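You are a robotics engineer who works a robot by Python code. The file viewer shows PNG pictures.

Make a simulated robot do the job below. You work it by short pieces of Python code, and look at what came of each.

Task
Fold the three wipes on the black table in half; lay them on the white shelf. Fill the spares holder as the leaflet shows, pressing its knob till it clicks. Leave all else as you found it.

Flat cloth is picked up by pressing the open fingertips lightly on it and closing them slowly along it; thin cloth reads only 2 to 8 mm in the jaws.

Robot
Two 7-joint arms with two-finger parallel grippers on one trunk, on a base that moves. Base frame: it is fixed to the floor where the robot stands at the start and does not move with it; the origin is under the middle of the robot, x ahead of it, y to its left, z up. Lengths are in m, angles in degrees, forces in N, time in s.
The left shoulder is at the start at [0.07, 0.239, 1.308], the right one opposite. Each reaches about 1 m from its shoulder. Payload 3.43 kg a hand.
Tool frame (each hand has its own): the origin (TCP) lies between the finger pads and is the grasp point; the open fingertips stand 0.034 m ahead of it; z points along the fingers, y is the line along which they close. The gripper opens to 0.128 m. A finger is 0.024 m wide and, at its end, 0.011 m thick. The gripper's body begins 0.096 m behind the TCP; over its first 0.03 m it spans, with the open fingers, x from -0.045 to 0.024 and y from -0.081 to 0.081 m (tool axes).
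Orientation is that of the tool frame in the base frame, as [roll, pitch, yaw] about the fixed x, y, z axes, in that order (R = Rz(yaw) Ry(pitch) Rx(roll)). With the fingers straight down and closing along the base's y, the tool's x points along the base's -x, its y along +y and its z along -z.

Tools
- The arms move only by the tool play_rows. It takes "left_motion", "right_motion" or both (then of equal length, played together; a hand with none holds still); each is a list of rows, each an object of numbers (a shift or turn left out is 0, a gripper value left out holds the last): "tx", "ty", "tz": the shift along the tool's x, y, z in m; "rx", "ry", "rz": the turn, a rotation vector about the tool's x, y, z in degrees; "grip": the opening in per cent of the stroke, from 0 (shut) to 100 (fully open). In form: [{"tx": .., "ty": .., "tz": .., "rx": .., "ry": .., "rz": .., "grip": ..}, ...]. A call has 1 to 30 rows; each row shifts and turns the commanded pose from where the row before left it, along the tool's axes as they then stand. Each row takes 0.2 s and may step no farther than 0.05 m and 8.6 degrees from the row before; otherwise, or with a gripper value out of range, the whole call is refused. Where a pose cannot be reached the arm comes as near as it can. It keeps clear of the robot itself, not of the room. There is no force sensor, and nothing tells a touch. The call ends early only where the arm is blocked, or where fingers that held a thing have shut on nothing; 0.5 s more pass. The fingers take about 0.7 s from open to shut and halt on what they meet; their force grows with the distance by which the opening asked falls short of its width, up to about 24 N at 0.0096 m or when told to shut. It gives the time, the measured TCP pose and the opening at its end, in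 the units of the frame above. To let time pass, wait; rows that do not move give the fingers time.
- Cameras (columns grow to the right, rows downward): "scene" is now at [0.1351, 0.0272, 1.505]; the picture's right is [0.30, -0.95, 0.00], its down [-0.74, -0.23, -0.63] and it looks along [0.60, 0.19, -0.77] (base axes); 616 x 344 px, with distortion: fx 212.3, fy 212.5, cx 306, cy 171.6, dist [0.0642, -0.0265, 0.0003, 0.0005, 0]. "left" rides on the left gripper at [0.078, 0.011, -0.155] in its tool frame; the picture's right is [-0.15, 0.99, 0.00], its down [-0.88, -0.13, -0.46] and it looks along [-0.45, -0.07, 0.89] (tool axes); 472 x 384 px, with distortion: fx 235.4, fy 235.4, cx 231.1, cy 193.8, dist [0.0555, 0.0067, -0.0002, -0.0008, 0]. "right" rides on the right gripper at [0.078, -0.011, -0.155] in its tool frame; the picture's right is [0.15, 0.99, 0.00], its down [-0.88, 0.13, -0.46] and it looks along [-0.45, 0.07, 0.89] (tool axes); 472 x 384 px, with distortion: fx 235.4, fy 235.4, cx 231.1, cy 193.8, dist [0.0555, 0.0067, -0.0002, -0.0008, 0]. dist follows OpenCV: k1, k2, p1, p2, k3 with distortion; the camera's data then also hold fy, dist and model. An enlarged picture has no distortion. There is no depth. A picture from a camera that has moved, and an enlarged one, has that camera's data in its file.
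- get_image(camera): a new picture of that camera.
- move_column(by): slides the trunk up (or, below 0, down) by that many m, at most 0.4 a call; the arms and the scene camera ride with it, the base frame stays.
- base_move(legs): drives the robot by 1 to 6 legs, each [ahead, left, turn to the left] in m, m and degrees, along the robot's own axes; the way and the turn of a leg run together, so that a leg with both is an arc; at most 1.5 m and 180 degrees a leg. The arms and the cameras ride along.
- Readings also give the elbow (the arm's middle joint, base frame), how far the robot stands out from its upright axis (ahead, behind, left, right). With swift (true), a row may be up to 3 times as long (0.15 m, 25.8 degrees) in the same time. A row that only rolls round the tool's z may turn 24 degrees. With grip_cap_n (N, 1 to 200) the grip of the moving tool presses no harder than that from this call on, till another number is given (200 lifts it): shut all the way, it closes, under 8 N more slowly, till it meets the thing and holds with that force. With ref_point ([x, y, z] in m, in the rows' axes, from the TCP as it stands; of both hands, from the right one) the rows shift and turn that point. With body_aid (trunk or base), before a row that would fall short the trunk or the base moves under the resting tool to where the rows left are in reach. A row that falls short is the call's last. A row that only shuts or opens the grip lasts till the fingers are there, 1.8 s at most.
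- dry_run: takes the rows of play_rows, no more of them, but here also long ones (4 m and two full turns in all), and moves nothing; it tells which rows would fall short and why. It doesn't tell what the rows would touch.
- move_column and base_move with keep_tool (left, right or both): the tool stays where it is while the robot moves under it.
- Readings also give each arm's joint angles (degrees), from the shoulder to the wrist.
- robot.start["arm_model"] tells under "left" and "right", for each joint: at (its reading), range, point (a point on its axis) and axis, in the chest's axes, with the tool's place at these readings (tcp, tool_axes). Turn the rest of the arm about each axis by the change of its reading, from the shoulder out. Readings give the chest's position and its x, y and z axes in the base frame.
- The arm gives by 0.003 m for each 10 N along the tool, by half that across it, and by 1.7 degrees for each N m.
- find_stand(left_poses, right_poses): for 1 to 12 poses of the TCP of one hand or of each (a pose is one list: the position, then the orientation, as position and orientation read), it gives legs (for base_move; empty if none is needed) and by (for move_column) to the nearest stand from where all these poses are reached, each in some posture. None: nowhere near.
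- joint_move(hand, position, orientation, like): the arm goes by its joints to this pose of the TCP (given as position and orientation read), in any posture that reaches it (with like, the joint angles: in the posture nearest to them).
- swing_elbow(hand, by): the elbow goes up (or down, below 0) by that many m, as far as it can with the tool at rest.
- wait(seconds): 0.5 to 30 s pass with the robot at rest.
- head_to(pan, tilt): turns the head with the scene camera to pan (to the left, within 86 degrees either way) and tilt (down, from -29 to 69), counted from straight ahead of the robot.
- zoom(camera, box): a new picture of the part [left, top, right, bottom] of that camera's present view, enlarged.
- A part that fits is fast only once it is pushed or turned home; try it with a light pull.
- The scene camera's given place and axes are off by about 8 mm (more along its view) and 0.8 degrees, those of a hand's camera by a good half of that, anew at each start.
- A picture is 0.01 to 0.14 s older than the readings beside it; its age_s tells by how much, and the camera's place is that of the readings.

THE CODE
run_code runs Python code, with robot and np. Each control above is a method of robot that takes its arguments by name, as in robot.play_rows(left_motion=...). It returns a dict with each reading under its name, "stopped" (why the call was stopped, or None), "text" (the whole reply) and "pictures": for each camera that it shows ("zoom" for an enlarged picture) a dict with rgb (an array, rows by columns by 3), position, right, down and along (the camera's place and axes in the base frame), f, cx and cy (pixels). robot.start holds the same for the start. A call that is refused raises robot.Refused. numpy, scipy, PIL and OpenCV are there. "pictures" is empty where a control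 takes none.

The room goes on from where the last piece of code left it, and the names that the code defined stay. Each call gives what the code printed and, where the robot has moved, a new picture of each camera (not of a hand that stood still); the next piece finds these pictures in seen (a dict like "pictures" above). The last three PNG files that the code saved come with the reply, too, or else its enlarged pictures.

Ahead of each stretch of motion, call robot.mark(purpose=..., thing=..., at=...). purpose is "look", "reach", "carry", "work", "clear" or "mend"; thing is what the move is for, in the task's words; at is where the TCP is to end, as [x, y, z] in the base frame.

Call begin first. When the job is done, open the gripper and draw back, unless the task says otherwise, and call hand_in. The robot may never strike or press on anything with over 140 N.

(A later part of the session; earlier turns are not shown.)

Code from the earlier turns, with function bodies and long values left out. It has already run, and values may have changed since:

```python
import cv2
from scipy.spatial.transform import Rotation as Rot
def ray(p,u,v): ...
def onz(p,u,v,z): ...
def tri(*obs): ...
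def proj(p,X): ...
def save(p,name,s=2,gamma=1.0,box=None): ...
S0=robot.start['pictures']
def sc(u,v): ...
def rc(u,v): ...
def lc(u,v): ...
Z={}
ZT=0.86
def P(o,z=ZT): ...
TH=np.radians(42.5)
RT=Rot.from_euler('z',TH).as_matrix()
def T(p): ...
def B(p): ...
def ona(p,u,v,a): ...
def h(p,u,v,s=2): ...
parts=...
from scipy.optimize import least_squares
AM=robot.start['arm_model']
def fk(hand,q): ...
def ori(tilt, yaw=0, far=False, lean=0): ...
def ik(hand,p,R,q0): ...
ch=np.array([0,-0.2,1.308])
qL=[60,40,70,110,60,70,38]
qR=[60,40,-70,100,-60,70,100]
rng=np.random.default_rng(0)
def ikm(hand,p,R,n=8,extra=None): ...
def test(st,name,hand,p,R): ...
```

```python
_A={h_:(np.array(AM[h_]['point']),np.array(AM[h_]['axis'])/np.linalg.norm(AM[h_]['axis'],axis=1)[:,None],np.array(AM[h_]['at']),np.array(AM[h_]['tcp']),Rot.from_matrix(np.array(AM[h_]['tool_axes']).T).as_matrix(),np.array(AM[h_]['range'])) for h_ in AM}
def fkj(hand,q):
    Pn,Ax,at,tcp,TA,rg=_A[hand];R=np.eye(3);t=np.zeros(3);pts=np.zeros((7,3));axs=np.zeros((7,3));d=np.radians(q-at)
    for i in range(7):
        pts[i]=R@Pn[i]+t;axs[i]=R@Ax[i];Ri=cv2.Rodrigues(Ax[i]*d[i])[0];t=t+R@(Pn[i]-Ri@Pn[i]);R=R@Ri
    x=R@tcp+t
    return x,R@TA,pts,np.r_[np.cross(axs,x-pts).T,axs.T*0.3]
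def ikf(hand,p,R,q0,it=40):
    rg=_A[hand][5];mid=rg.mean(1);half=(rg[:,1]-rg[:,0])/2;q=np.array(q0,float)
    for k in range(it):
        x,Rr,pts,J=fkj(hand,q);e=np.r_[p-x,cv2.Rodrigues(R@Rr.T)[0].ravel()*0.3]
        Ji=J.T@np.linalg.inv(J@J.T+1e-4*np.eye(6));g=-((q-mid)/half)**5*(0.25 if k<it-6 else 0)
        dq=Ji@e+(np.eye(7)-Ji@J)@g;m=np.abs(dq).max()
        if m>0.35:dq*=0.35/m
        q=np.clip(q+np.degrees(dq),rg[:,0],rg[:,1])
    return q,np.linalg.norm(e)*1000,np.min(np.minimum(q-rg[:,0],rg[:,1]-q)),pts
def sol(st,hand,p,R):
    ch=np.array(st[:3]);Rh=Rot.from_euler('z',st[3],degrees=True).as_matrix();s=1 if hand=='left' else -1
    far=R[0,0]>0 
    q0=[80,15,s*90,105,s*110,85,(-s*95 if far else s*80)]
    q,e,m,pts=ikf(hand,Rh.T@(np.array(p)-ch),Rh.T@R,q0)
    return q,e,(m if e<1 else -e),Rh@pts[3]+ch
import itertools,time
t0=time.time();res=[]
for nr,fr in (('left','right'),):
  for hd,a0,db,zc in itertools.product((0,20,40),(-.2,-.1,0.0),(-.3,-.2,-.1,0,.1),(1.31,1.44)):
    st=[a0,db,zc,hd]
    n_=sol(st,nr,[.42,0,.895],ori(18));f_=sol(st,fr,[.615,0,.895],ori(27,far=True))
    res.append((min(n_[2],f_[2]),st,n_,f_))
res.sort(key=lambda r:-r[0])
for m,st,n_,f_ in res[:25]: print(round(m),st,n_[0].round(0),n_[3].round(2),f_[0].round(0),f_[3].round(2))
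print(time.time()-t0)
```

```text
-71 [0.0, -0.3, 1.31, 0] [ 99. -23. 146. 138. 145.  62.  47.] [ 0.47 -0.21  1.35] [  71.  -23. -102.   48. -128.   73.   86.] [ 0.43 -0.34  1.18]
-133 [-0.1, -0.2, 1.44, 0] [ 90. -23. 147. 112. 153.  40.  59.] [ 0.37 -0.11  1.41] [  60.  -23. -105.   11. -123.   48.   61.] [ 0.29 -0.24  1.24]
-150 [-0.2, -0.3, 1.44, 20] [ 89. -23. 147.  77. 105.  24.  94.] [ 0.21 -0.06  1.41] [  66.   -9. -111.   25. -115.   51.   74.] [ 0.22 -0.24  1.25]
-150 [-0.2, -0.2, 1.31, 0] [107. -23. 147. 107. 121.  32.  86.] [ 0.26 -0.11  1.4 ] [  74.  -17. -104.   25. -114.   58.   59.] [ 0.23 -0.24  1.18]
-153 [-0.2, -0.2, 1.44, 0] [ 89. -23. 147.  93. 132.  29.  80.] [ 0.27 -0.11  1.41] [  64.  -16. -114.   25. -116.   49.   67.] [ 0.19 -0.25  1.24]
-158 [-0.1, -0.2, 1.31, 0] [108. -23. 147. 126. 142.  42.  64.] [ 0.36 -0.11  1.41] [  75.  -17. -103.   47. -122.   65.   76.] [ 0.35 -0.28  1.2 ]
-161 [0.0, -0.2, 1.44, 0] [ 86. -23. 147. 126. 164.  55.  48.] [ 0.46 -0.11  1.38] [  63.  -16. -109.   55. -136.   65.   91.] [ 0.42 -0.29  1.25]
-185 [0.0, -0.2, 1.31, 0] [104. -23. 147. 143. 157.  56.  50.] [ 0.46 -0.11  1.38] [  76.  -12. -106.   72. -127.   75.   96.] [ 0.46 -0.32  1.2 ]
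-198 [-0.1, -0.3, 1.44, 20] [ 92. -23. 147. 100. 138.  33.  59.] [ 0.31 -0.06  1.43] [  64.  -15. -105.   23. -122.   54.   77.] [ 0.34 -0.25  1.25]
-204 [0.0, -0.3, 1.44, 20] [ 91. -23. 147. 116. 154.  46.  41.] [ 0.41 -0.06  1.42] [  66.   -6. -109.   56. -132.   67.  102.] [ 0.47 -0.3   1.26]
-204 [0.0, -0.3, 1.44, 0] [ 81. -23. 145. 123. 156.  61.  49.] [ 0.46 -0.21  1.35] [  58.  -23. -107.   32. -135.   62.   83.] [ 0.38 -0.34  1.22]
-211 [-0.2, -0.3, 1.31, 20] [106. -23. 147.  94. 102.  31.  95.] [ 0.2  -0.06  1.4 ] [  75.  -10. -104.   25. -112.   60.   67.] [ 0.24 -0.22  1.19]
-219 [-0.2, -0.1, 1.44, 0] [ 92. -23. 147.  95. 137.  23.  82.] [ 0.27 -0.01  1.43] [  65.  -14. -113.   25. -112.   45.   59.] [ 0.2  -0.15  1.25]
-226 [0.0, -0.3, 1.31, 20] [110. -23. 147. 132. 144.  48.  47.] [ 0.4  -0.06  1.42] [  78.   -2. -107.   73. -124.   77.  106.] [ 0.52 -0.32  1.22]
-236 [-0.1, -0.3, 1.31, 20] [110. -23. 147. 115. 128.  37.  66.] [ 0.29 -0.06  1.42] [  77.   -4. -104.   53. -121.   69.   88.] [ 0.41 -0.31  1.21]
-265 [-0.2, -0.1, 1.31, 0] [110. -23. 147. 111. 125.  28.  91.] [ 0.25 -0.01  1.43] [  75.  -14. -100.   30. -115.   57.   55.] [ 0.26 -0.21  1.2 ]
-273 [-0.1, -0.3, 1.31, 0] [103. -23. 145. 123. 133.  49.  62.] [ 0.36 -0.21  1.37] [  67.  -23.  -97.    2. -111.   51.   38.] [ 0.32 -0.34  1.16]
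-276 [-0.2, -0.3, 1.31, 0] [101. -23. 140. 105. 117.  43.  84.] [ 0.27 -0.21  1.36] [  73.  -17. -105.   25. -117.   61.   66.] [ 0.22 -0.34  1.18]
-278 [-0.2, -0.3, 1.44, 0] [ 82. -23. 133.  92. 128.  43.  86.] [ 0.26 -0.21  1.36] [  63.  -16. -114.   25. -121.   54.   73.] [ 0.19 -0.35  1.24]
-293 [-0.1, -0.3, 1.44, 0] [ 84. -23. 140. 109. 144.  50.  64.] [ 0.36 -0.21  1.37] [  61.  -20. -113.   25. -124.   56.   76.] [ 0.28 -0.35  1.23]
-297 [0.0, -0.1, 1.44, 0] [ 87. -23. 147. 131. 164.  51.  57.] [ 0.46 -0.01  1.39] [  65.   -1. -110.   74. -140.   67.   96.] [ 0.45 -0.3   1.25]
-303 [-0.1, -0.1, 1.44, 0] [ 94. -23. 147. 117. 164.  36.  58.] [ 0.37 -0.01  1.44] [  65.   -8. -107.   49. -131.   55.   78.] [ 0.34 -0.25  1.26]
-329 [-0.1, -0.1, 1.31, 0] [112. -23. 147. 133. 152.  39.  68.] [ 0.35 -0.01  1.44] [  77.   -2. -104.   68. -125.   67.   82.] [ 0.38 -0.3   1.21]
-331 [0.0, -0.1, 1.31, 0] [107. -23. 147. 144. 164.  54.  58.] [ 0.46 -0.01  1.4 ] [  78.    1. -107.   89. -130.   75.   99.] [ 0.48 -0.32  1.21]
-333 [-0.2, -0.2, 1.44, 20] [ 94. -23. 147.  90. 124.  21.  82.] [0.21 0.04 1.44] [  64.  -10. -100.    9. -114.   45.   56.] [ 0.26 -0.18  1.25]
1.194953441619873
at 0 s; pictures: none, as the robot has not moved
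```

```python
def sol(st,hand,p,R,q0=None):
    ch=np.array(st[:3]);Rh=Rot.from_euler('z',st[3],degrees=True).as_matrix()
    far=R[0,0]>0 
    if q0 is None: q0=[80,15,-90,105,-110,85,(95 if far else -80)]
    q,e,m,pts=ikf(hand,Rh.T@(np.array(p)-ch),Rh.T@R,q0)
    return q,e,(m if e<1 else -e),Rh@pts[3]+ch
print(fkj('left',np.array([86.69, 14.49, -83.93, 119.69, -90.36, 96.14, -74.94]))[:3])
res=[]
for nr,fr in (('left','right'),):
  for hd,a0,db,zc in itertools.product((0,20,40),(-.2,-.1,0.0),(-.3,-.2,-.1,0,.1,.2,.3),(1.31,1.44)):
    st=[a0,db,zc,hd]
    n_=sol(st,nr,[.42,0,.895],ori(18));f_=sol(st,fr,[.615,0,.895],ori(27,far=True))
    res.append((min(n_[2],f_[2]),st,n_,f_))
res.sort(key=lambda r:-r[0])
for m,st,n_,f_ in res[:60]: print(round(m),st,n_[0].round(0),n_[3].round(2),f_[0].round(0),f_[3].round(2))
```

```text
72. -105.] [0.21 0.3  1.2 ] [  75.   37. -103.  109. -133.   87.  120.] [ 0.62 -0.3   1.21]
27 [-0.1, -0.2, 1.44, 20] [  64.   18. -107.   95. -137.   63. -107.] [0.19 0.27 1.25] [  67.    6. -107.   58. -132.   61.   93.] [ 0.42 -0.28  1.27]
27 [0.0, -0.3, 1.44, 40] [  65.   15. -109.   97. -136.   59. -121.] [0.13 0.23 1.25] [  66.   20. -106.   79. -137.   74.  117.] [ 0.57 -0.29  1.26]
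27 [-0.1, -0.3, 1.44, 40] [  68.    4. -110.   77. -123.   52. -131.] [0.1  0.18 1.27] [  67.   20. -104.   64. -131.   64.  103.] [ 0.47 -0.29  1.27]
26 [-0.2, 0, 1.31, 0] [  79.   15. -105.   95. -121.   72.  -91.] [0.28 0.31 1.22] [  76.    3. -101.   52. -119.   58.   62.] [ 0.28 -0.23  1.21]
26 [-0.1, -0.1, 1.44, 20] [  64.    6. -110.   91. -136.   66.  -99.] [0.23 0.29 1.25] [  66.   20. -105.   75. -138.   63.   96.] [ 0.44 -0.29  1.27]
25 [-0.2, -0.1, 1.31, 20] [  79.    2. -105.   84. -118.   67. -110.] [0.18 0.28 1.22] [  77.   21. -101.   68. -123.   64.   80.] [ 0.36 -0.28  1.22]
25 [-0.1, 0, 1.44, 0] [  64.   14. -110.   99. -139.   72.  -80.] [0.34 0.31 1.25] [  66.    7. -106.   65. -135.   56.   80.] [ 0.35 -0.26  1.26]
25 [-0.1, 0.1, 1.31, 0] [  79.    2. -109.  100. -122.   78.  -73.] [0.39 0.32 1.22] [  75.   24. -100.   88. -131.   66.   77.] [ 0.36 -0.29  1.2 ]
24 [-0.2, 0.1, 1.31, 0] [  79.    1. -105.   83. -118.   72.  -90.] [0.28 0.32 1.22] [  76.   15.  -99.   63. -120.   57.   60.] [ 0.27 -0.22  1.21]
24 [-0.1, 0.1, 1.44, 0] [  65.    1. -111.   87. -134.   72.  -78.] [0.35 0.31 1.25] [  65.   19. -102.   74. -138.   55.   77.] [ 0.34 -0.25  1.26]
23 [0.0, -0.1, 1.31, 20] [  76.   10. -110.  121. -132.   81.  -80.] [0.35 0.33 1.2 ] [  76.   25. -105.  106. -134.   82.  111.] [ 0.56 -0.32  1.21]
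22 [-0.2, -0.1, 1.44, 20] [  66.   -1. -108.   69. -125.   58. -114.] [0.16 0.24 1.26] [  67.   14. -103.   49. -126.   51.   77.] [ 0.33 -0.24  1.27]
21 [-0.2, 0.1, 1.44, 0] [  66.   -2. -108.   69. -127.   64.  -94.] [0.25 0.29 1.26] [  66.    7. -101.   42. -121.   44.   53.] [ 0.25 -0.16  1.26]
21 [-0.1, -0.1, 1.31, 0] [  75.   30. -105.  119. -131.   79.  -83.] [0.34 0.33 1.2 ] [  77.   -2. -104.   68. -125.   67.   82.] [ 0.38 -0.3   1.21]
21 [0.0, 0.1, 1.31, 0] [  79.   -2. -113.  114. -125.   84.  -57.] [0.48 0.29 1.22] [  73.   29. -101.  108. -138.   75.   90.] [ 0.44 -0.32  1.19]
21 [-0.1, -0.2, 1.31, 40] [  78.   -2. -106.   92. -119.   66. -117.] [0.15 0.25 1.21] [  75.   40. -100.   95. -131.   78.  106.] [ 0.52 -0.32  1.22]
20 [0.0, -0.2, 1.44, 40] [  62.    5. -111.   98. -139.   66. -110.] [0.18 0.27 1.23] [  61.   33. -102.   95. -144.   78.  119.] [ 0.59 -0.29  1.25]
19 [-0.1, -0.3, 1.31, 20] [  76.   32. -102.  108. -124.   67. -116.] [0.15 0.26 1.21] [  77.   -4. -104.   53. -121.   69.   88.] [ 0.41 -0.31  1.21]
19 [-0.1, -0.2, 1.44, 40] [  65.   -4. -110.   78. -129.   58. -122.] [0.13 0.22 1.25] [  64.   34. -101.   81. -139.   67.  107.] [ 0.5  -0.29  1.27]
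19 [0.0, -0.3, 1.31, 20] [  70.   41. -100.  125. -133.   74. -108.] [0.2  0.3  1.19] [  78.   -2. -107.   73. -124.   77.  106.] [ 0.52 -0.32  1.22]
19 [-0.2, -0.3, 1.31, 40] [  78.   -4. -104.   65. -106.   59. -144.] [0.06 0.14 1.22] [  78.   24. -101.   58. -120.   66.   87.] [ 0.4  -0.3   1.22]
19 [0.0, -0.1, 1.44, 20] [  61.   11. -112.  108. -145.   75.  -88.] [0.31 0.32 1.22] [  64.   22. -106.   92. -145.   74.  109.] [ 0.53 -0.3   1.25]
19 [0.0, -0.2, 1.31, 20] [  73.   26. -106.  125. -134.   79.  -93.] [0.28 0.32 1.19] [  79.   12. -107.   92. -129.   80.  111.] [ 0.55 -0.32  1.22]
18 [0.0, 0, 1.44, 0] [  62.   13. -115.  112. -146.   81.  -66.] [0.43 0.31 1.23] [  64.   12. -108.   86. -145.   67.   95.] [ 0.44 -0.3   1.25]
18 [0.0, 0, 1.31, 0] [  78.   12. -114.  126. -131.   85.  -58.] [0.48 0.3  1.21] [  77.   15. -105.  100. -134.   76.   97.] [ 0.47 -0.32  1.21]
18 [0.0, 0, 1.31, 20] [  77.   -5. -111.  113. -128.   82.  -74.] [0.39 0.32 1.2 ] [  71.   40. -101.  116. -140.   83.  105.] [ 0.54 -0.32  1.19]
18 [-0.1, 0, 1.31, 20] [  77.   -5. -107.   97. -123.   75.  -90.] [0.29 0.32 1.21] [  73.   39.  -99.  100. -134.   73.   92.] [ 0.45 -0.32  1.21]
17 [-0.1, 0, 1.44, 20] [  63.   -6. -110.   83. -135.   69.  -95.] [0.26 0.3  1.24] [  62.   33. -100.   86. -143.   63.   93.] [ 0.43 -0.29  1.26]
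17 [0.0, -0.2, 1.44, 20] [  58.   25. -107.  112. -147.   72.  -99.] [0.24 0.3  1.22] [  66.    8. -109.   78. -139.   71.  109.] [ 0.52 -0.3   1.26]
17 [0.0, -0.3, 1.44, 20] [  56.   38. -100.  111. -145.   66. -112.] [0.18 0.27 1.24] [  66.   -6. -109.   56. -132.   67.  102.] [ 0.47 -0.3   1.26]
16 [0.0, -0.1, 1.31, 40] [  75.   -7. -109.  109. -128.   77.  -96.] [0.26 0.32 1.19] [  68.   51.  -98.  121. -140.   89.  117.] [ 0.61 -0.31  1.2 ]
15 [-0.1, -0.1, 1.44, 0] [  61.   28. -105.  106. -143.   72.  -87.] [0.3  0.31 1.24] [  65.   -8. -107.   49. -131.   55.   78.] [ 0.34 -0.25  1.26]
15 [0.0, 0.1, 1.44, 0] [  63.   -1. -116.  100. -139.   80.  -64.] [0.44 0.3  1.24] [  61.   25. -102.   94. -149.   66.   89.] [ 0.41 -0.3   1.24]
14 [-0.2, 0, 1.44, 0] [  67.   11. -107.   81. -131.   64.  -94.] [0.25 0.29 1.26] [  64.   -9. -100.   21. -116.   43.   47.] [ 0.24 -0.14  1.25]
14 [-0.2, 0, 1.31, 20] [  77.   -9. -104.   76. -117.   69. -107.] [0.2  0.29 1.21] [  75.   34.  -98.   79. -127.   64.   78.] [ 0.36 -0.28  1.21]
13 [-0.2, -0.3, 1.44, 40] [  66.  -10. -106.   47. -109.   49. -153.] [0.05 0.09 1.26] [  66.   14. -102.   35. -120.   53.   81.] [ 0.35 -0.25  1.27]
13 [0.0, 0, 1.44, 20] [  61.   -3. -115.  100. -142.   77.  -82.] [0.34 0.32 1.22] [  58.   36. -101.  102. -151.   74.  105.] [ 0.51 -0.31  1.24]
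12 [0.0, -0.1, 1.44, 40] [  60.   -6. -113.   96. -141.   71. -103.] [0.22 0.3  1.22] [  54.   46.  -97.  107. -152.   79.  117.] [ 0.59 -0.3   1.25]
12 [-0.1, 0.2, 1.31, 0] [  78.  -11. -107.   85. -119.   78.  -76.] [0.37 0.32 1.21] [  73.   35.  -95.   92. -131.   63.   69.] [ 0.32 -0.26  1.2 ]
12 [0.0, -0.1, 1.44, 0] [  56.   30. -109.  119. -152.   81.  -76.] [0.38 0.32 1.22] [  65.   -1. -110.   74. -140.   67.   96.] [ 0.45 -0.3   1.25]
11 [-0.2, -0.2, 1.31, 40] [  77.  -12. -104.   66. -111.   62. -134.] [0.08 0.19 1.21] [  76.   38.  -99.   77. -126.   69.   91.] [ 0.42 -0.31  1.22]
11 [-0.2, 0.2, 1.31, 0] [  77.  -12. -104.   66. -116.   73.  -94.] [0.26 0.31 1.21] [  75.   26.  -96.   67. -120.   55.   53.] [ 0.25 -0.2   1.2 ]
10 [-0.1, -0.1, 1.31, 40] [  75.  -13. -106.   89. -121.   71. -110.] [0.18 0.28 1.2 ] [  69.   53.  -95.  107. -136.   79.  103.] [ 0.52 -0.32  1.21]
10 [-0.1, 0.2, 1.44, 0] [  63.  -13. -109.   71. -131.   72.  -82.] [0.33 0.31 1.24] [  62.   30.  -97.   78. -139.   52.   69.] [ 0.31 -0.23  1.26]
10 [-0.2, 0, 1.44, 20] [  64.  -13. -107.   60. -126.   61. -112.] [0.17 0.25 1.25] [  65.   27. -100.   63. -132.   52.   78.] [ 0.34 -0.24  1.27]
10 [0.0, 0.2, 1.44, 0] [  61.  -13. -113.   85. -135.   80.  -68.] [0.42 0.31 1.23] [  55.   37.  -94.   98. -150.   62.   78.] [ 0.36 -0.28  1.23]
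10 [0.0, -0.1, 1.31, 0] [  73.   29. -110.  134. -137.   88.  -68.] [0.43 0.32 1.19] [  78.    1. -107.   89. -130.   75.   99.] [ 0.48 -0.32  1.21]
9 [-0.1, -0.1, 1.44, 40] [  61.  -14. -110.   75. -132.   63. -116.] [0.15 0.25 1.24] [  57.   47.  -95.   93. -145.   68.  105.] [ 0.49 -0.3   1.27]
9 [-0.2, -0.1, 1.31, 0] [  77.   28. -103.  102. -124.   72.  -97.] [0.25 0.31 1.22] [  75.  -14. -100.   30. -115.   57.   55.] [ 0.26 -0.21  1.2 ]
9 [0.0, 0.2, 1.31, 0] [  77.  -14. -110.   98. -121.   84.  -61.] [0.46 0.31 1.21] [  68.   42.  -94.  112. -139.   72.   79.] [ 0.38 -0.3   1.18]
8 [-0.1, -0.3, 1.44, 20] [  64.   29. -104.   95. -134.   58. -117.] [0.15 0.23 1.26] [  64.  -15. -105.   23. -122.   54.   77.] [ 0.34 -0.25  1.25]
8 [0.0, 0.1, 1.44, 20] [  57.  -15. -114.   88. -140.   79.  -82.] [0.34 0.33 1.21] [  49.   49.  -92.  108. -156.   71.   97.] [ 0.47 -0.31  1.24]
7 [0.0, -0.2, 1.44, 0] [  47.   45.  -97.  123. -156.   76.  -90.] [0.3  0.32 1.22] [  63.  -16. -109.   55. -136.   65.   91.] [ 0.42 -0.29  1.25]
at 0 s; pictures: none, as the robot has not moved
```

```python
LOG=[]
def show(r):
    print('t',r['time'],'stopped',r['stopped'],'base',r['robot x, y, heading'],'chest',T(r['chest position']))
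    for h_ in ('left','right'):
        R=RT.T@Rot.from_euler('xyz',r[h_+'_orientation'],degrees=True).as_matrix()
        print(' ',h_,T(r[h_+'_position']),'z',R[:,2].round(3),'y',R[:,1].round(3),'w',r[h_+'_width'],'q',r[h_+'_joint angles'],'elb',T(r[h_+'_elbow']).round(2))
def keep(r):
    global ST
    ST=r;LOG.append({k:v for k,v in r.items() if k!='pictures'});return r
keep(robot.start)
def leg_to(a,b,hd=0):
    x,y,th=ST['robot x, y, heading'];tgt=B([a,b,0]);turn=np.degrees(TH)+hd-th
    d=Rot.from_euler('z',-(th+turn/2),degrees=True).apply([tgt[0]-x,tgt[1]-y,0])
    k=1/np.sinc(np.radians(turn)/2/np.pi)
    return [float(d[0]*k),float(d[1]*k),float(turn)]
lg=leg_to(-0.01,-0.35);print(lg)
robot.mark(purpose='reach',thing='teal wipe',at=B([.615,-.47,.9]).tolist())
r=keep(robot.base_move(legs=[lg]));show(r);print(T(r['robot x, y, heading'][:2]+[0]));print(r['text'])
```

```text
[0.1164798749853964, -0.3349431541237113, 42.2]
t 2.5 stopped None base [0.2272, -0.2604, 43.2] chest [-0.0048 -0.346   1.3079]
  left [0.1996 0.3213 1.0106] z [-0.002 -0.002 -1.   ] y [-0.014  1.    -0.002] w 0.1279 q [92.5, 22.9, 100.9, 118.7, 93.9, 78.6, 38.3] elb [0.44 0.09 1.32]
  right [ 0.4317 -0.3234  1.0855] z [-0.002 -0.004 -1.   ] y [-0.012  1.    -0.003] w 0.1279 q [86.7, 14.3, -83.9, 119.6, -90.3, 96.2, -74.9] elb [ 0.49 -0.66  1.29]
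[-0.0084 -0.3455  0.    ]
time: 2.5
left_position: [-0.0699, 0.3718, 1.0106]
left_orientation: [-179.9, -0.1, -136.7]
left_width: 0.1279
left_joint angles: [92.5, 22.9, 100.9, 118.7, 93.9, 78.6, 38.3]
left_elbow: [0.26, 0.363, 1.319]
right_position: [0.5368, 0.0532, 1.0855]
right_orientation: [-179.8, -0.1, -136.8]
right_width: 0.1279
right_joint angles: [86.7, 14.3, -83.9, 119.6, -90.3, 96.2, -74.9]
right_elbow: [0.803, -0.155, 1.288]
trunk travel left (down, up): [-0.788, 0.152]
robot x, y, heading: [0.2272, -0.2604, 43.2]
stands out: [0.56, 0.3, 0.75, 0.38]
chest position: [0.2302, -0.2583, 1.3079]
chest axes: [[0.7285, 0.685, -0.0036], [-0.685, 0.7285, -0.0026], [0.0008, 0.0044, 1.0]]
head pan, tilt: [17.3, 50.6]
at 3 s; pictures: scene, right, left
```

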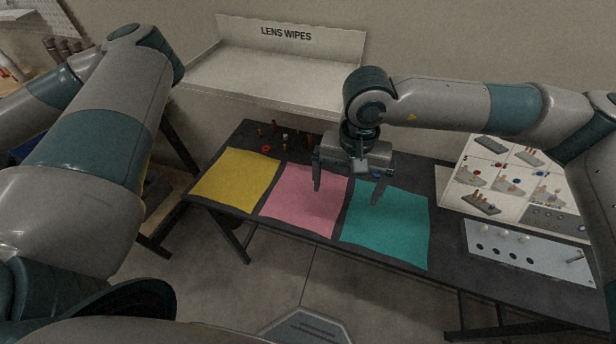

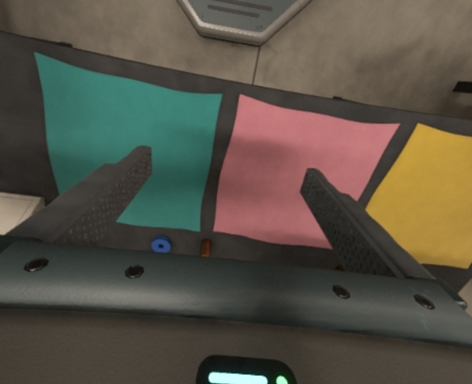

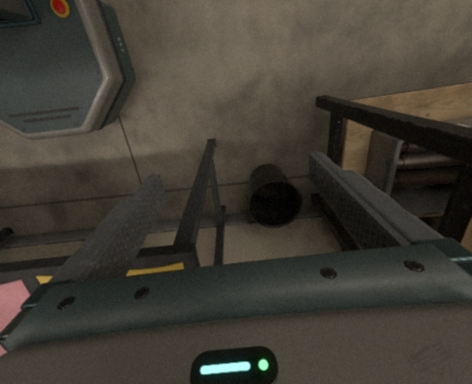

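```python
S1=dict(seen)
def zm(name,cam,box):
    Z[name]=robot.zoom(camera=cam,box=list(box))['pictures']['zoom'];return Z[name]
save(zm('lf1','scene',[440,125,600,245]),'a.png',2,0.8)
save(zm('hold1','scene',[455,205,605,305]),'b.png',2,0.8)
save(zm('shelf1','scene',[165,5,380,135]),'c.png',2,0.8)
```

```text
at 3 s; pictures: a.png, b.png, c.png
```

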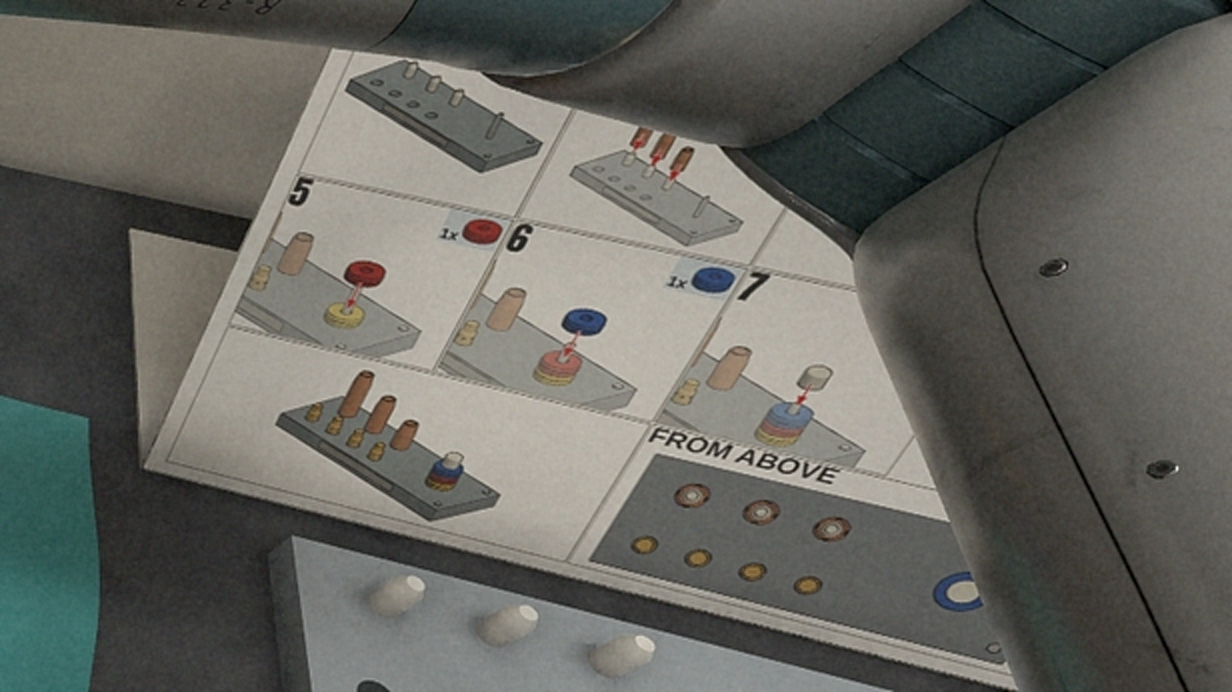

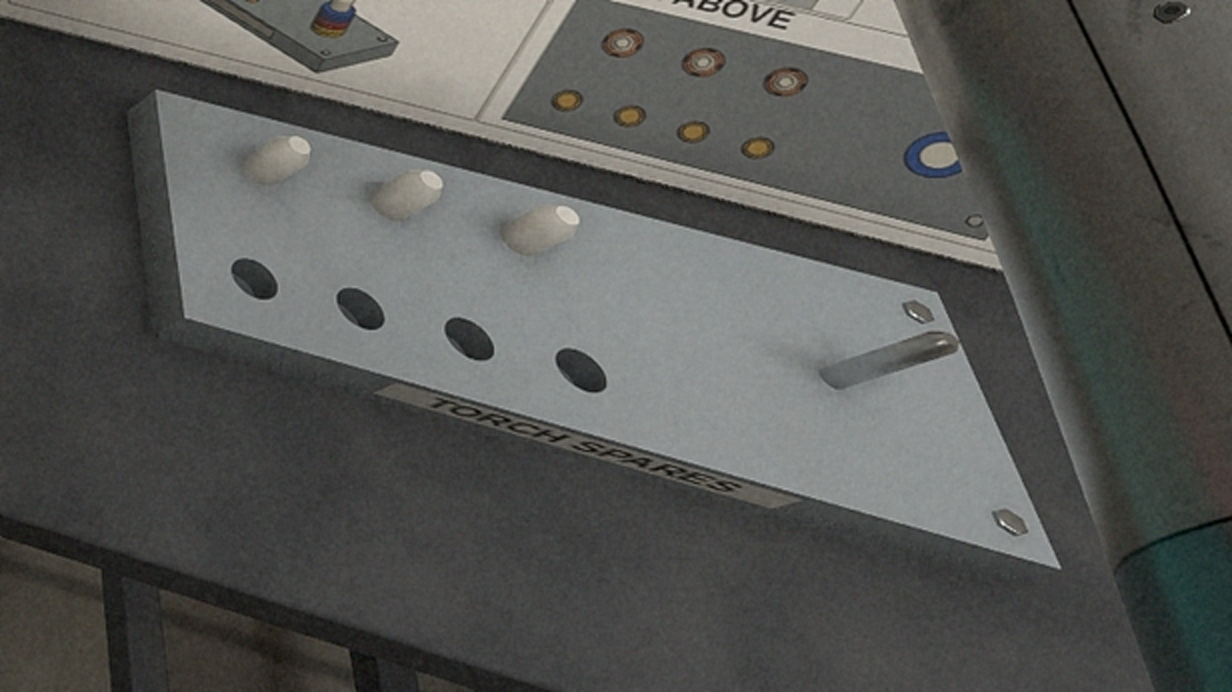

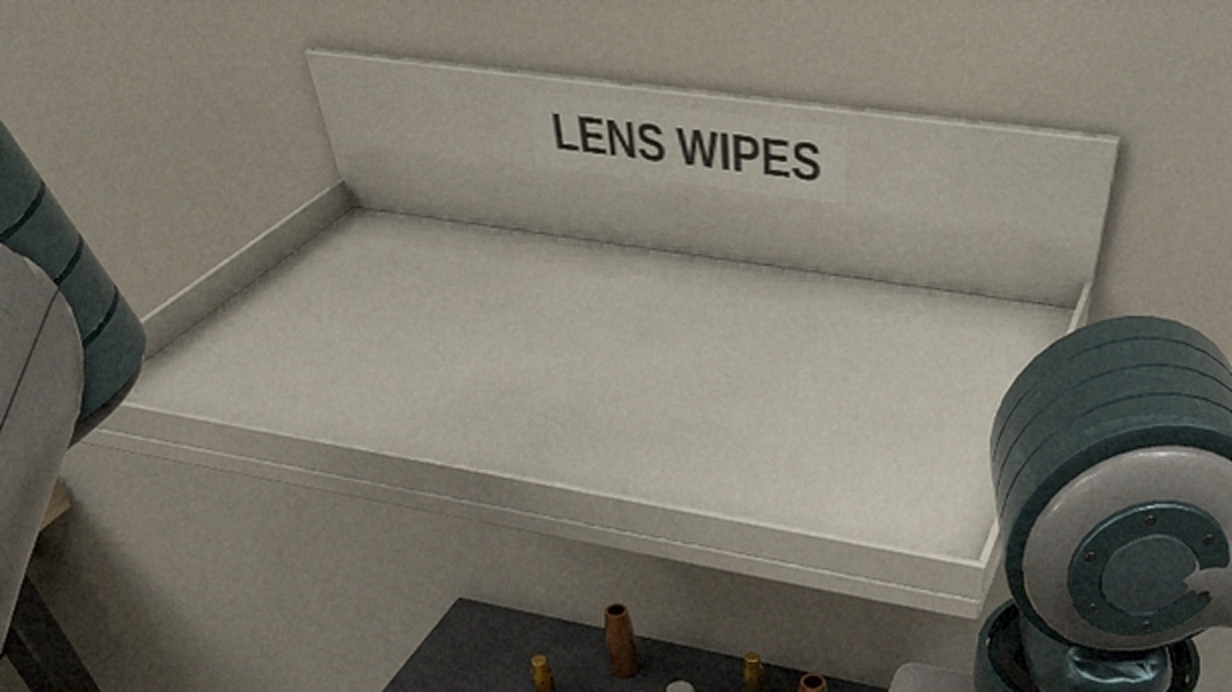

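```python
save(zm('w1','scene',[180,130,440,280]),'a.png',2,0.8)
save(zm('rf1','right',[100,120,190,200]),'b.png',2,0.6)
save(zm('rf2','right',[280,140,370,220]),'c.png',2,0.6)
zm('rw1','right',[20,40,260,270]);zm('rw2','right',[200,70,472,290])
zm('lf_1','left',[110,150,200,230]);zm('lf_2','left',[290,130,380,210])
print({k:v['rgb'].shape for k,v in Z.items()})
```

```text
{'shelf': (346, 616, 3), 'shelfR': (346, 616, 3), 'parts1': (346, 616, 3), 'parts2': (346, 616, 3), 'leaf': (346, 616, 3), 'leaf2': (346, 616, 3), 'lf1': (346, 616, 3), 'hold1': (346, 616, 3), 'shelf1': (346, 616, 3), 'w1': (346, 616, 3), 'rf1': (383, 472, 3), 'rf2': (383, 472, 3), 'rw1': (383, 472, 3), 'rw2': (383, 472, 3), 'lf_1': (383, 472, 3), 'lf_2': (383, 472, 3)}
at 3 s; pictures: a.png, b.png, c.png
```

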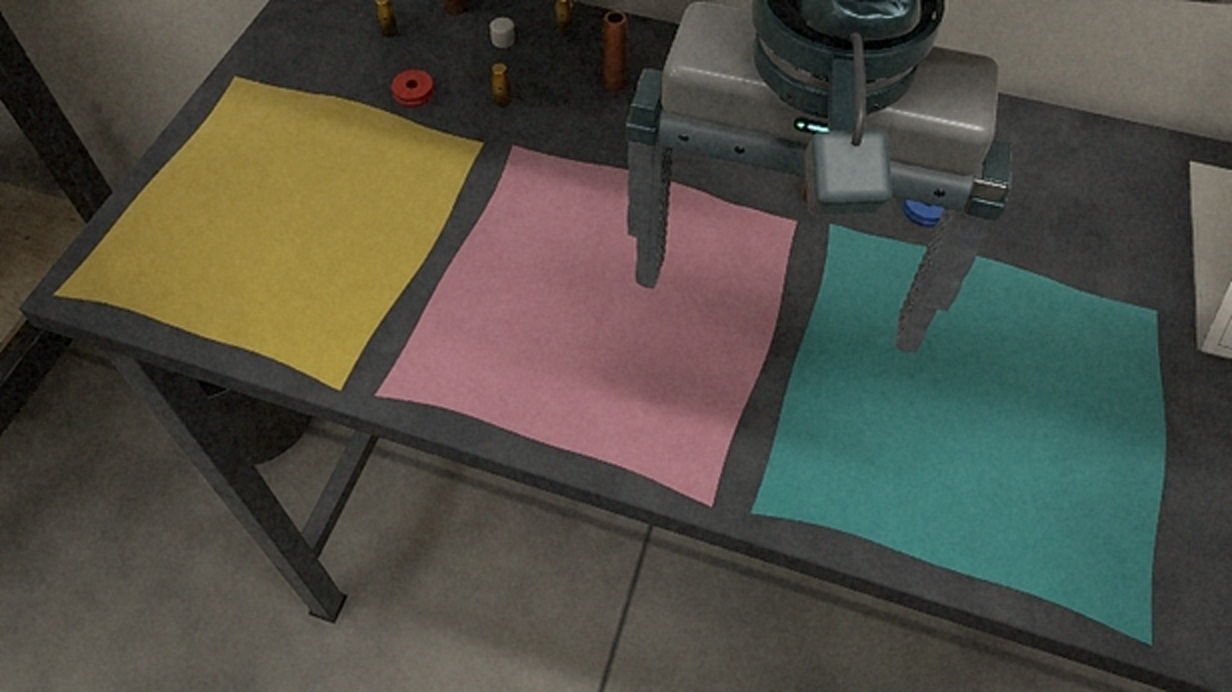

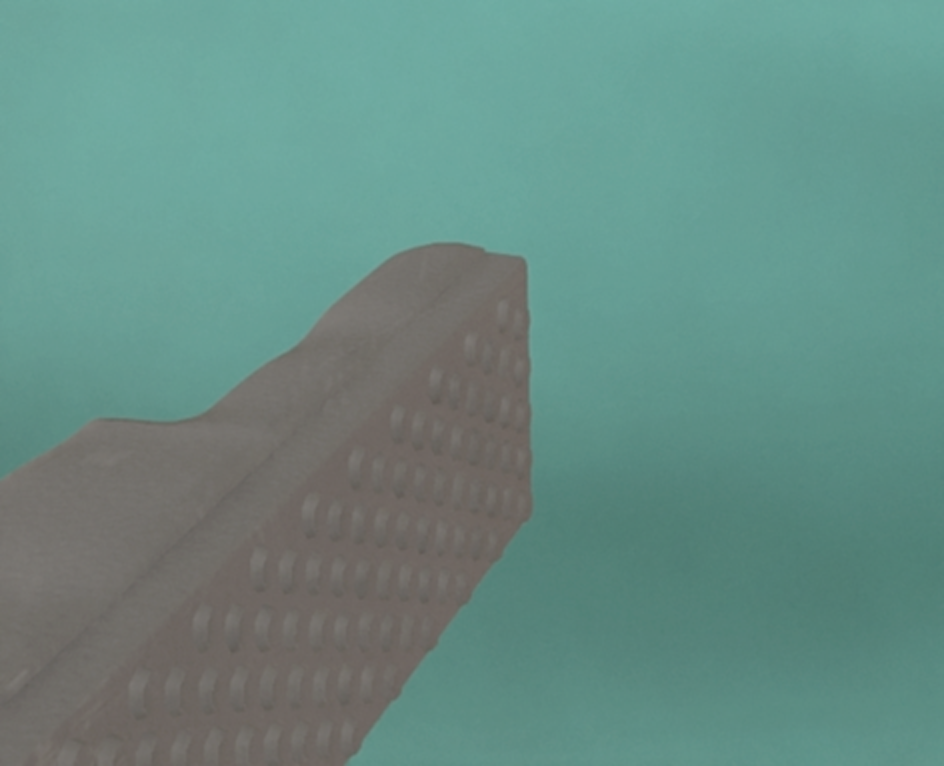

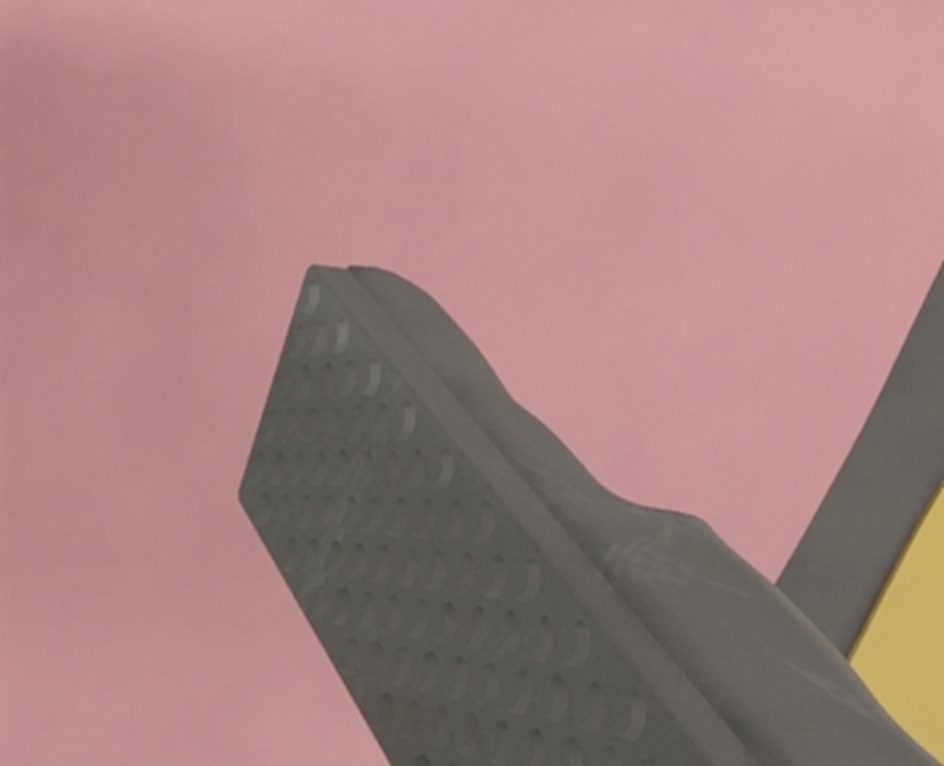

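```python
save(Z['rw1'],'a.png',2,0.8);save(Z['rw2'],'b.png',2,0.8);save(np.hstack([Z['lf_1']['rgb'],Z['lf_2']['rgb']]),'c.png',2,0.6)
def pose(r,h_): return np.array(r[h_+'_position']),Rot.from_euler('xyz',r[h_+'_orientation'],degrees=True).as_matrix()
p,R=pose(ST,'right')
for s in (-1,1):
  for x in (.012,-.012): print(s,x,proj(Z['rf1' if s<0 else 'rf2'],p+R@[x,s*.064,.034])*2+.5)
```

```text
-1 0.012 [574.5204 295.5411]
-1 -0.012 [573.0083 550.2499]
1 0.012 [309.9514 310.4352]
1 -0.012 [235.6453 543.8962]
at 3 s; pictures: a.png, b.png, c.png
```

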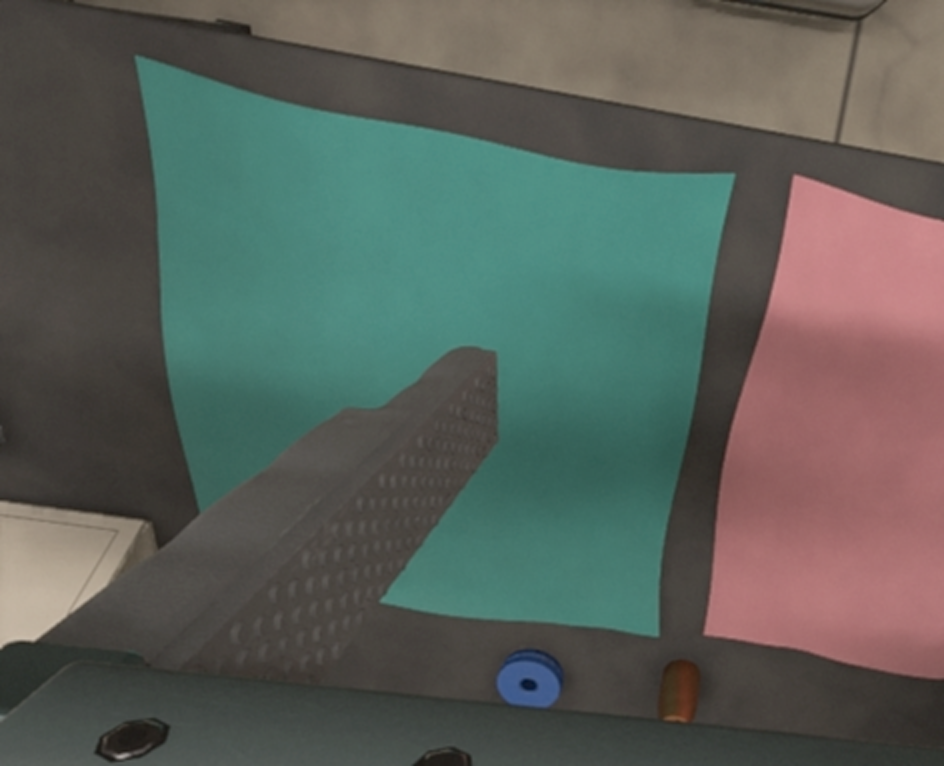

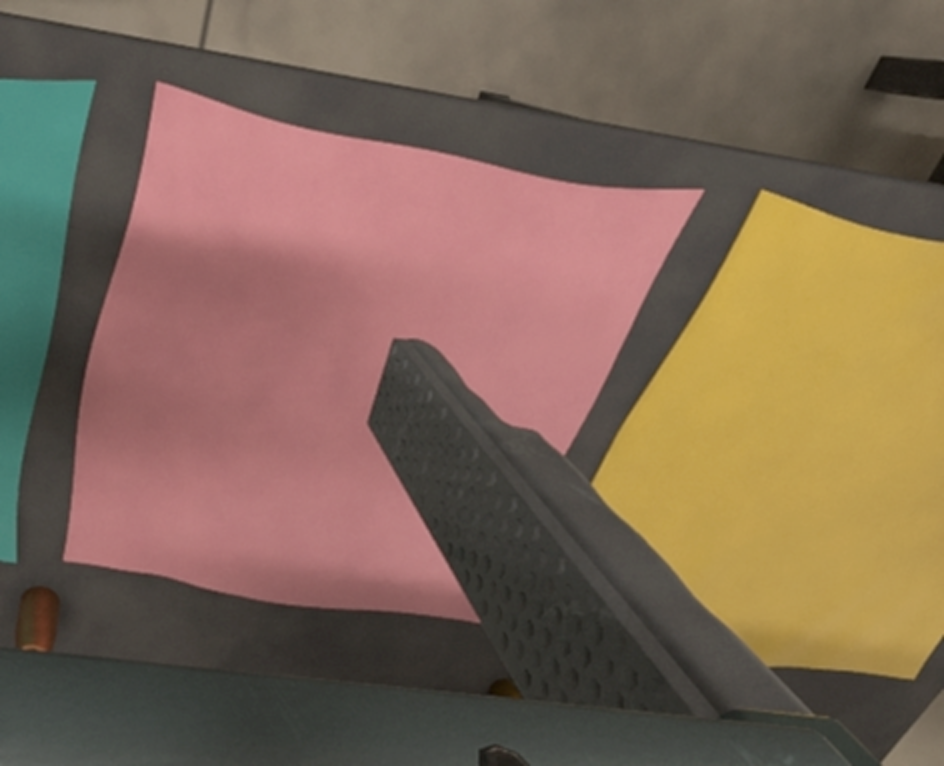

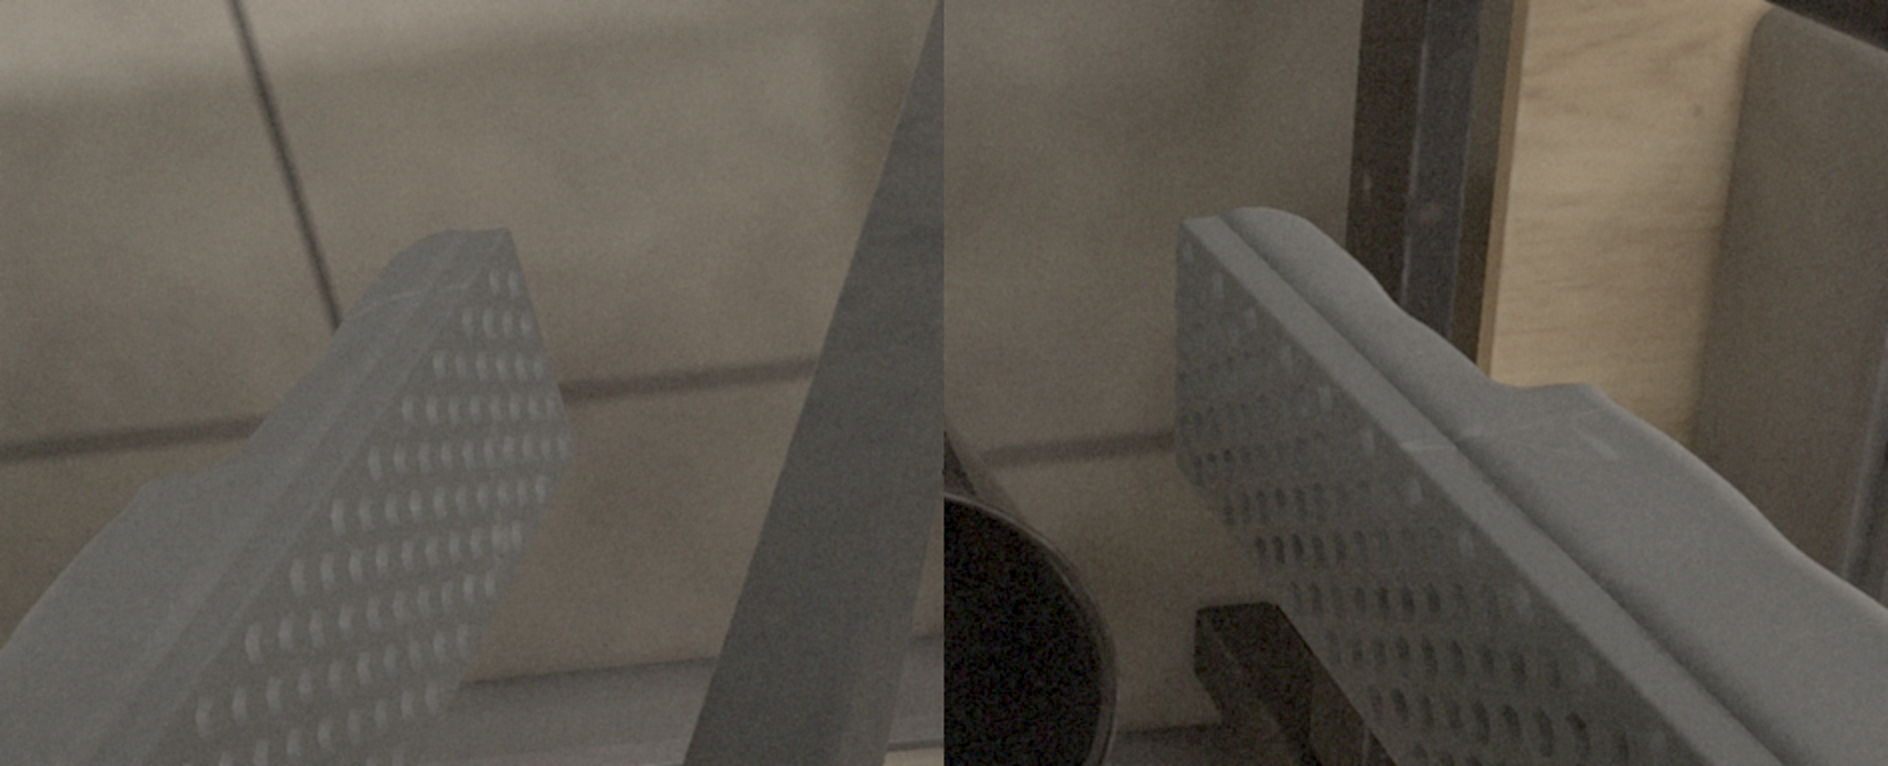

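```python
OBS=[]  # (pic,mount,stand,u,v,sig,name,toolpoint)
def norm_uv(p,u,v):
    f=p['f'];fy=p.get('fy',f) or f
    if p.get('dist') is not None:
        return cv2.undistortPoints(np.array([[[u,v]]],float),np.array([[f,0,p['cx']],[0,fy,p['cy']],[0,0,1.]]),np.array(p['dist']))[0,0]
    return np.array([(u-p['cx'])/f,(v-p['cy'])/fy])
def camRT(p):
    M=np.array([p['right'],p['down'],p['along']]).T;U,_,V=np.linalg.svd(M);return RT.T@(U@V),T(p['position'])
def ob(p,mount,stand,s,pts,sig=1.0,fix=None):
    Rc,tc=camRT(p)
    for n,(u,v) in pts.items():
        OBS.append(dict(R=Rc,t=tc,m=mount,st=stand,xy=norm_uv(p,(u+.5)/s-.5,(v+.5)/s-.5),sig=np.hypot(sig/p['f'],0.0004),n=n,fix=None if fix is None else fix[n]))
def fing(p,hand,st,s,pts,stand):
    P_,R_=pose(st,hand);w=st[hand+'_width']/2
    ob(p,hand,stand,s,pts,sig=2.0,fix={k:T(P_+R_@[k[0]*.012,k[1]*w,.034]) for k in pts})
fing(Z['rf1'],'right',ST,2,{(1,-1):(527,258),(-1,-1):(529,519)},1)
fing(Z['rf2'],'right',ST,2,{(1,1):(310,264),(-1,1):(238,496)},1)
fing(Z['lf_1'],'left',ST,2,{(1,-1):(510,229),(-1,-1):(573,460)},1)
fing(Z['lf_2'],'left',ST,2,{(1,1):(1181-944,221),(-1,1):(1178-944,468)},1)
ob(S0['scene'],'scene',0,3,dict(pNL=(798,722),pNR=(1012,632),pFR=(923,480),pFL=(743,539),yNR=(776,737),yFR=(722,551),yFL=(499,625),tNL=(1030,619),tNR=(1208,548),tabFL=(470,511),hFL=(1180,415),hNL=(1234,465)),0.6)
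ob(S0['right'],'right',0,2,dict(pNL=(769,126),pNR=(462,319),pFR=(591,513),pFL=(849,400),yNR=(808,94),yFR=(880,381),tNL=(441,338),tNR=(227,468)),0.6)
ob(S0['left'],'left',0,2,dict(yFL=(386,454),yNL=(46,225)),0.6)
ob(Z['parts1'],'scene',0,2,dict(pFL=(920,519),yFR=(847,559),red=(550,545),d1=(300,398),d2=(758,136),d3=(765,368),d4=(1089,26),nM=(399,199),nL=(963,96),wh=(648,287)),1)
ob(Z['parts2'],'scene',0,2,dict(pFR=(923,548),yel=(891,222),nS=(904,359),nL=(147,323),d4=(295,240)),1)
ob(Z['shelfR'],'scene',0,2,dict(sTR=(492,50),sFR=(770,544),sFRb=(772,612),sBR=(518,230)),1.5)
ob(Z['w1'],'scene',1,2,dict(yFL=(236,77),yFR=(484,143),yNL=(54,294),yNR=(342,390),pFL=(513,146),pFR=(797,222),pNL=(376,395),pNR=(713,506),tFL=(830,224),tFR=(1158,311),tNL=(752,512),tNR=(1152,645),red=(412,84),d3=(499,68),nL=(615,17),wh=(502,26)),0.8)
ob(Z['shelf1'],'scene',1,2,dict(sTR=(1119,138),sFR=(982,566),sFRb=(977,617),sBR=(1090,283),sTL=(307,51),sBL=(344,181),sBLf=(355,207),tabFL=(460,598),nM=(616,610),d1=(540,661),d2=(752,658)),1.2)
ob(Z['hold1'],'scene',1,2,dict(hFL=(157,90),hNL=(185,317),hNR=(1060,569),hFR=(938,293)),1)
ob(Z['rw1'],'right',1,2,dict(tNR=(135,56),tNL=(735,174),tFL=(659,636),pNR=(794,175),pFR=(705,634),blue=(528,684)),0.8)
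ob(Z['rw2'],'right',1,2,dict(tNL=(96,80),pNR=(157,81),pNL=(705,190),pFR=(63,560),yNR=(762,189),yFL=(915,680)),0.8)
GROUP={**{k:'cloth' for k in 'pNL pNR pFR pFL yNR yFR yFL yNL tNL tNR tFL tFR'.split()},**{k:'hold' for k in 'hFL hNL hNR hFR'.split()},'sBR':'rim','sFR':'rim','sBL':'rim','sTR':'stop','sTL':'stop','red':'rol','yel':'rol','blue':'rol','d1':'dif','d2':'dif','d3':'dif','d4':'dif'}
CAL={m:np.zeros(6) for m in ('scene','left','right')};PT={};SD={};PRI=[]
def ba(ref,verbose=True,odo=(0.003,0.003),obs=None):
    obs=OBS if obs is None else obs
    names=sorted({o['n'] for o in obs if o['fix'] is None});stands=sorted({o['st'] for o in obs}-{ref});grp=sorted({GROUP[n] for n in names if n in GROUP})
    ms=['scene','left','right']
    for n in names:
        if n not in PT:
            o=[o for o in obs if o['n']==n][0];d=o['R']@np.r_[o['xy'],1];z_=1.19 if n[0]=='s' and n[1].isupper() else .87;PT[n]=o['t']+d*(z_-o['t'][2])/d[2]
    x0=np.r_[np.concatenate([CAL[m] for m in ms]),np.concatenate([SD.get(s,np.zeros(3)) for s in stands]+[np.zeros(0)]),np.concatenate([PT[n] for n in names]),[np.mean([PT[n][2] for n in names if GROUP.get(n)==g]) for g in grp]]
    i1=18+3*len(stands);i2=i1+3*len(names)
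    Rs=np.array([o['R'] for o in obs]);ts=np.array([o['t'] for o in obs]);xy=np.array([o['xy'] for o in obs]);sg=np.array([o['sig'] for o in obs])
    mi=np.array([ms.index(o['m']) for o in obs]);si=np.array([stands.index(o['st']) if o['st']!=ref else len(stands) for o in obs]);ni=np.array([names.index(o['n']) if o['fix'] is None else 0 for o in obs])
    isf=np.array([o['fix'] is not None for o in obs]);fx=np.array([o['fix'] if o['fix'] is not None else np.zeros(3) for o in obs])
    gi=[(names.index(n),grp.index(GROUP[n])) for n in names if n in GROUP]
    pr=np.r_[[.006,.006,.010],[.012]*3,([.004]*3+[.007]*3)*2]
    def f(x):
        C=x[:18].reshape(3,6);S=np.r_[x[18:i1].reshape(-1,3),np.zeros((1,3))];X=x[i1:i2].reshape(-1,3);G=x[i2:]
        W=X[ni].copy();s=S[si];W[:,0]+=s[:,0]-s[:,2]*(X[ni][:,1]+.3);W[:,1]+=s[:,1]+s[:,2]*X[ni][:,0];W[isf]=fx[isf]
        c=np.einsum('nji,nj->ni',Rs,W-ts)-C[mi,:3];c=np.einsum('nji,nj->ni',Rot.from_rotvec(C[:,3:]).as_matrix()[mi],c)
        e=(c[:,:2]/c[:,2:]-xy)/sg[:,None]
        return np.r_[e.ravel(),x[:18]/pr,(S[:-1]/[odo[0],odo[0],odo[1]]).ravel(),[(X[i,2]-G[g])/.0005 for i,g in gi],(X.ravel()-x0[i1:i2])/1.0,[(X[names.index(n),k]-v)/s_ for n,k,v,s_ in PRI if n in names]]
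    s=least_squares(f,x0,loss='soft_l1',f_scale=2,x_scale=0.001);x=s.x
    cov=np.linalg.inv(s.jac.T@s.jac);sd=np.sqrt(np.diag(cov))
    for i,m in enumerate(ms): CAL[m]=x[6*i:6*i+6]
    for i,k in enumerate(stands): SD[k]=x[18+3*i:21+3*i]
    for i,n in enumerate(names): PT[n]=x[i1+3*i:i1+3*i+3]
    e=np.linalg.norm(s.fun[:2*len(obs)].reshape(-1,2),axis=1)
    print('rms',np.sqrt(np.mean(e**2)/2).round(2),'bad',[(o['n'],o['m'],o['st'],round(v,1)) for o,v in zip(obs,e) if v>3])
    for i,m in enumerate(ms): print(m,CAL[m],sd[6*i:6*i+6])
    print({k:SD[k] for k in stands});print({g:(round(x[i2+i],4),round(sd[i2+i],4)) for i,g in enumerate(grp)})
    if verbose:
        for i,n in enumerate(names):
            if verbose is True or n in verbose: print(n,PT[n],sd[i1+3*i:i1+3*i+3])
ba(1)
```

```text
rms 0.35 bad []
scene [ 0.0057 -0.0002  0.0008 -0.0107 -0.004   0.0114] [0.0028 0.0023 0.0014 0.0031 0.0036 0.0023]
left [-0.0035 -0.0032 -0.0014 -0.0007  0.0014 -0.0002] [0.0013 0.0012 0.0006 0.0059 0.0059 0.0027]
right [ 0.0007  0.0017  0.0059 -0.0064  0.0042  0.0107] [0.0006 0.0008 0.0006 0.0036 0.0028 0.0022]
{0: array([ 0.    ,  0.    , -0.0001])}
{'cloth': (np.float64(0.8588), np.float64(0.0014)), 'dif': (np.float64(0.9005), np.float64(0.0035)), 'hold': (np.float64(0.8841), np.float64(0.0061)), 'rim': (np.float64(1.197), np.float64(0.002)), 'rol': (np.float64(0.8717), np.float64(0.0049)), 'stop': (np.float64(1.2684), np.float64(0.0023))}
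blue [ 0.6782 -0.4221  0.8717] [0.0047 0.0018 0.005 ]
d1 [0.7444 0.0885 0.9005] [0.0036 0.002  0.0035]
d2 [ 0.797  -0.0708  0.9005] [0.0039 0.0015 0.0035]
d3 [ 0.6917 -0.0478  0.9005] [0.0033 0.0014 0.0035]
d4 [ 0.8002 -0.1919  0.9005] [0.004  0.0014 0.0035]
hFL [ 0.5683 -0.6908  0.8841] [0.0047 0.0043 0.0061]
hFR [ 0.5645 -0.9884  0.8841] [0.005  0.0078 0.0062]
hNL [ 0.4599 -0.6891  0.8841] [0.0037 0.0043 0.0061]
hNR [ 0.4556 -0.9865  0.8841] [0.004  0.0078 0.0062]
nL [ 0.7433 -0.1368  0.9382] [0.0043 0.0012 0.0039]
nM [0.7961 0.0421 0.9219] [0.0063 0.0022 0.0056]
nS [ 0.7069 -0.3525  0.8631] [0.6459 0.3016 0.7013]
pFL [ 0.6454 -0.0761  0.8589] [0.0017 0.0012 0.0015]
pFR [ 0.637  -0.325   0.8589] [0.0017 0.001  0.0015]
pNL [ 0.3934 -0.0656  0.8588] [0.001  0.001  0.0015]
pNR [ 0.3864 -0.3152  0.8588] [0.0009 0.0006 0.0015]
red [0.6764 0.0327 0.8717] [0.0043 0.0018 0.0049]
sBL [0.8423 0.2181 1.197 ] [0.0071 0.0056 0.0021]
sBLf [0.8387 0.2124 1.1831] [0.7509 0.5666 0.3393]
sBR [ 0.8358 -0.2737  1.197 ] [0.0052 0.0018 0.0021]
sFR [ 0.5546 -0.2706  1.1971] [0.0028 0.0015 0.002 ]
sFRb [ 0.5558 -0.2712  1.1686] [0.0033 0.0015 0.0027]
sTL [0.8454 0.2206 1.2684] [0.0088 0.0067 0.0024]
sTR [ 0.8408 -0.2749  1.2684] [0.0062 0.0018 0.0023]
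tFL [ 0.6426 -0.3507  0.8588] [0.0019 0.0011 0.0015]
tFR [ 0.6343 -0.6002  0.8588] [0.0025 0.0022 0.0015]
tNL [ 0.39   -0.3406  0.8589] [0.0009 0.0007 0.0015]
tNR [ 0.3828 -0.59    0.8588] [0.0012 0.0017 0.0015]
tabFL [0.847  0.2235 0.8565] [0.0097 0.006  0.009 ]
wh [ 0.7668 -0.0193  0.8777] [0.0051 0.0017 0.0051]
yFL [0.6489 0.1994 0.8588] [0.0016 0.0014 0.0014]
yFR [ 0.6403 -0.0504  0.8588] [0.0017 0.0012 0.0015]
yNL [0.3966 0.2107 0.8589] [0.0015 0.0014 0.0014]
yNR [ 0.3894 -0.0405  0.8589] [0.0011 0.0011 0.0015]
yel [ 0.7567 -0.3719  0.8717] [0.0051 0.0026 0.005 ]
at 3 s; pictures: none, as the robot has not moved
```

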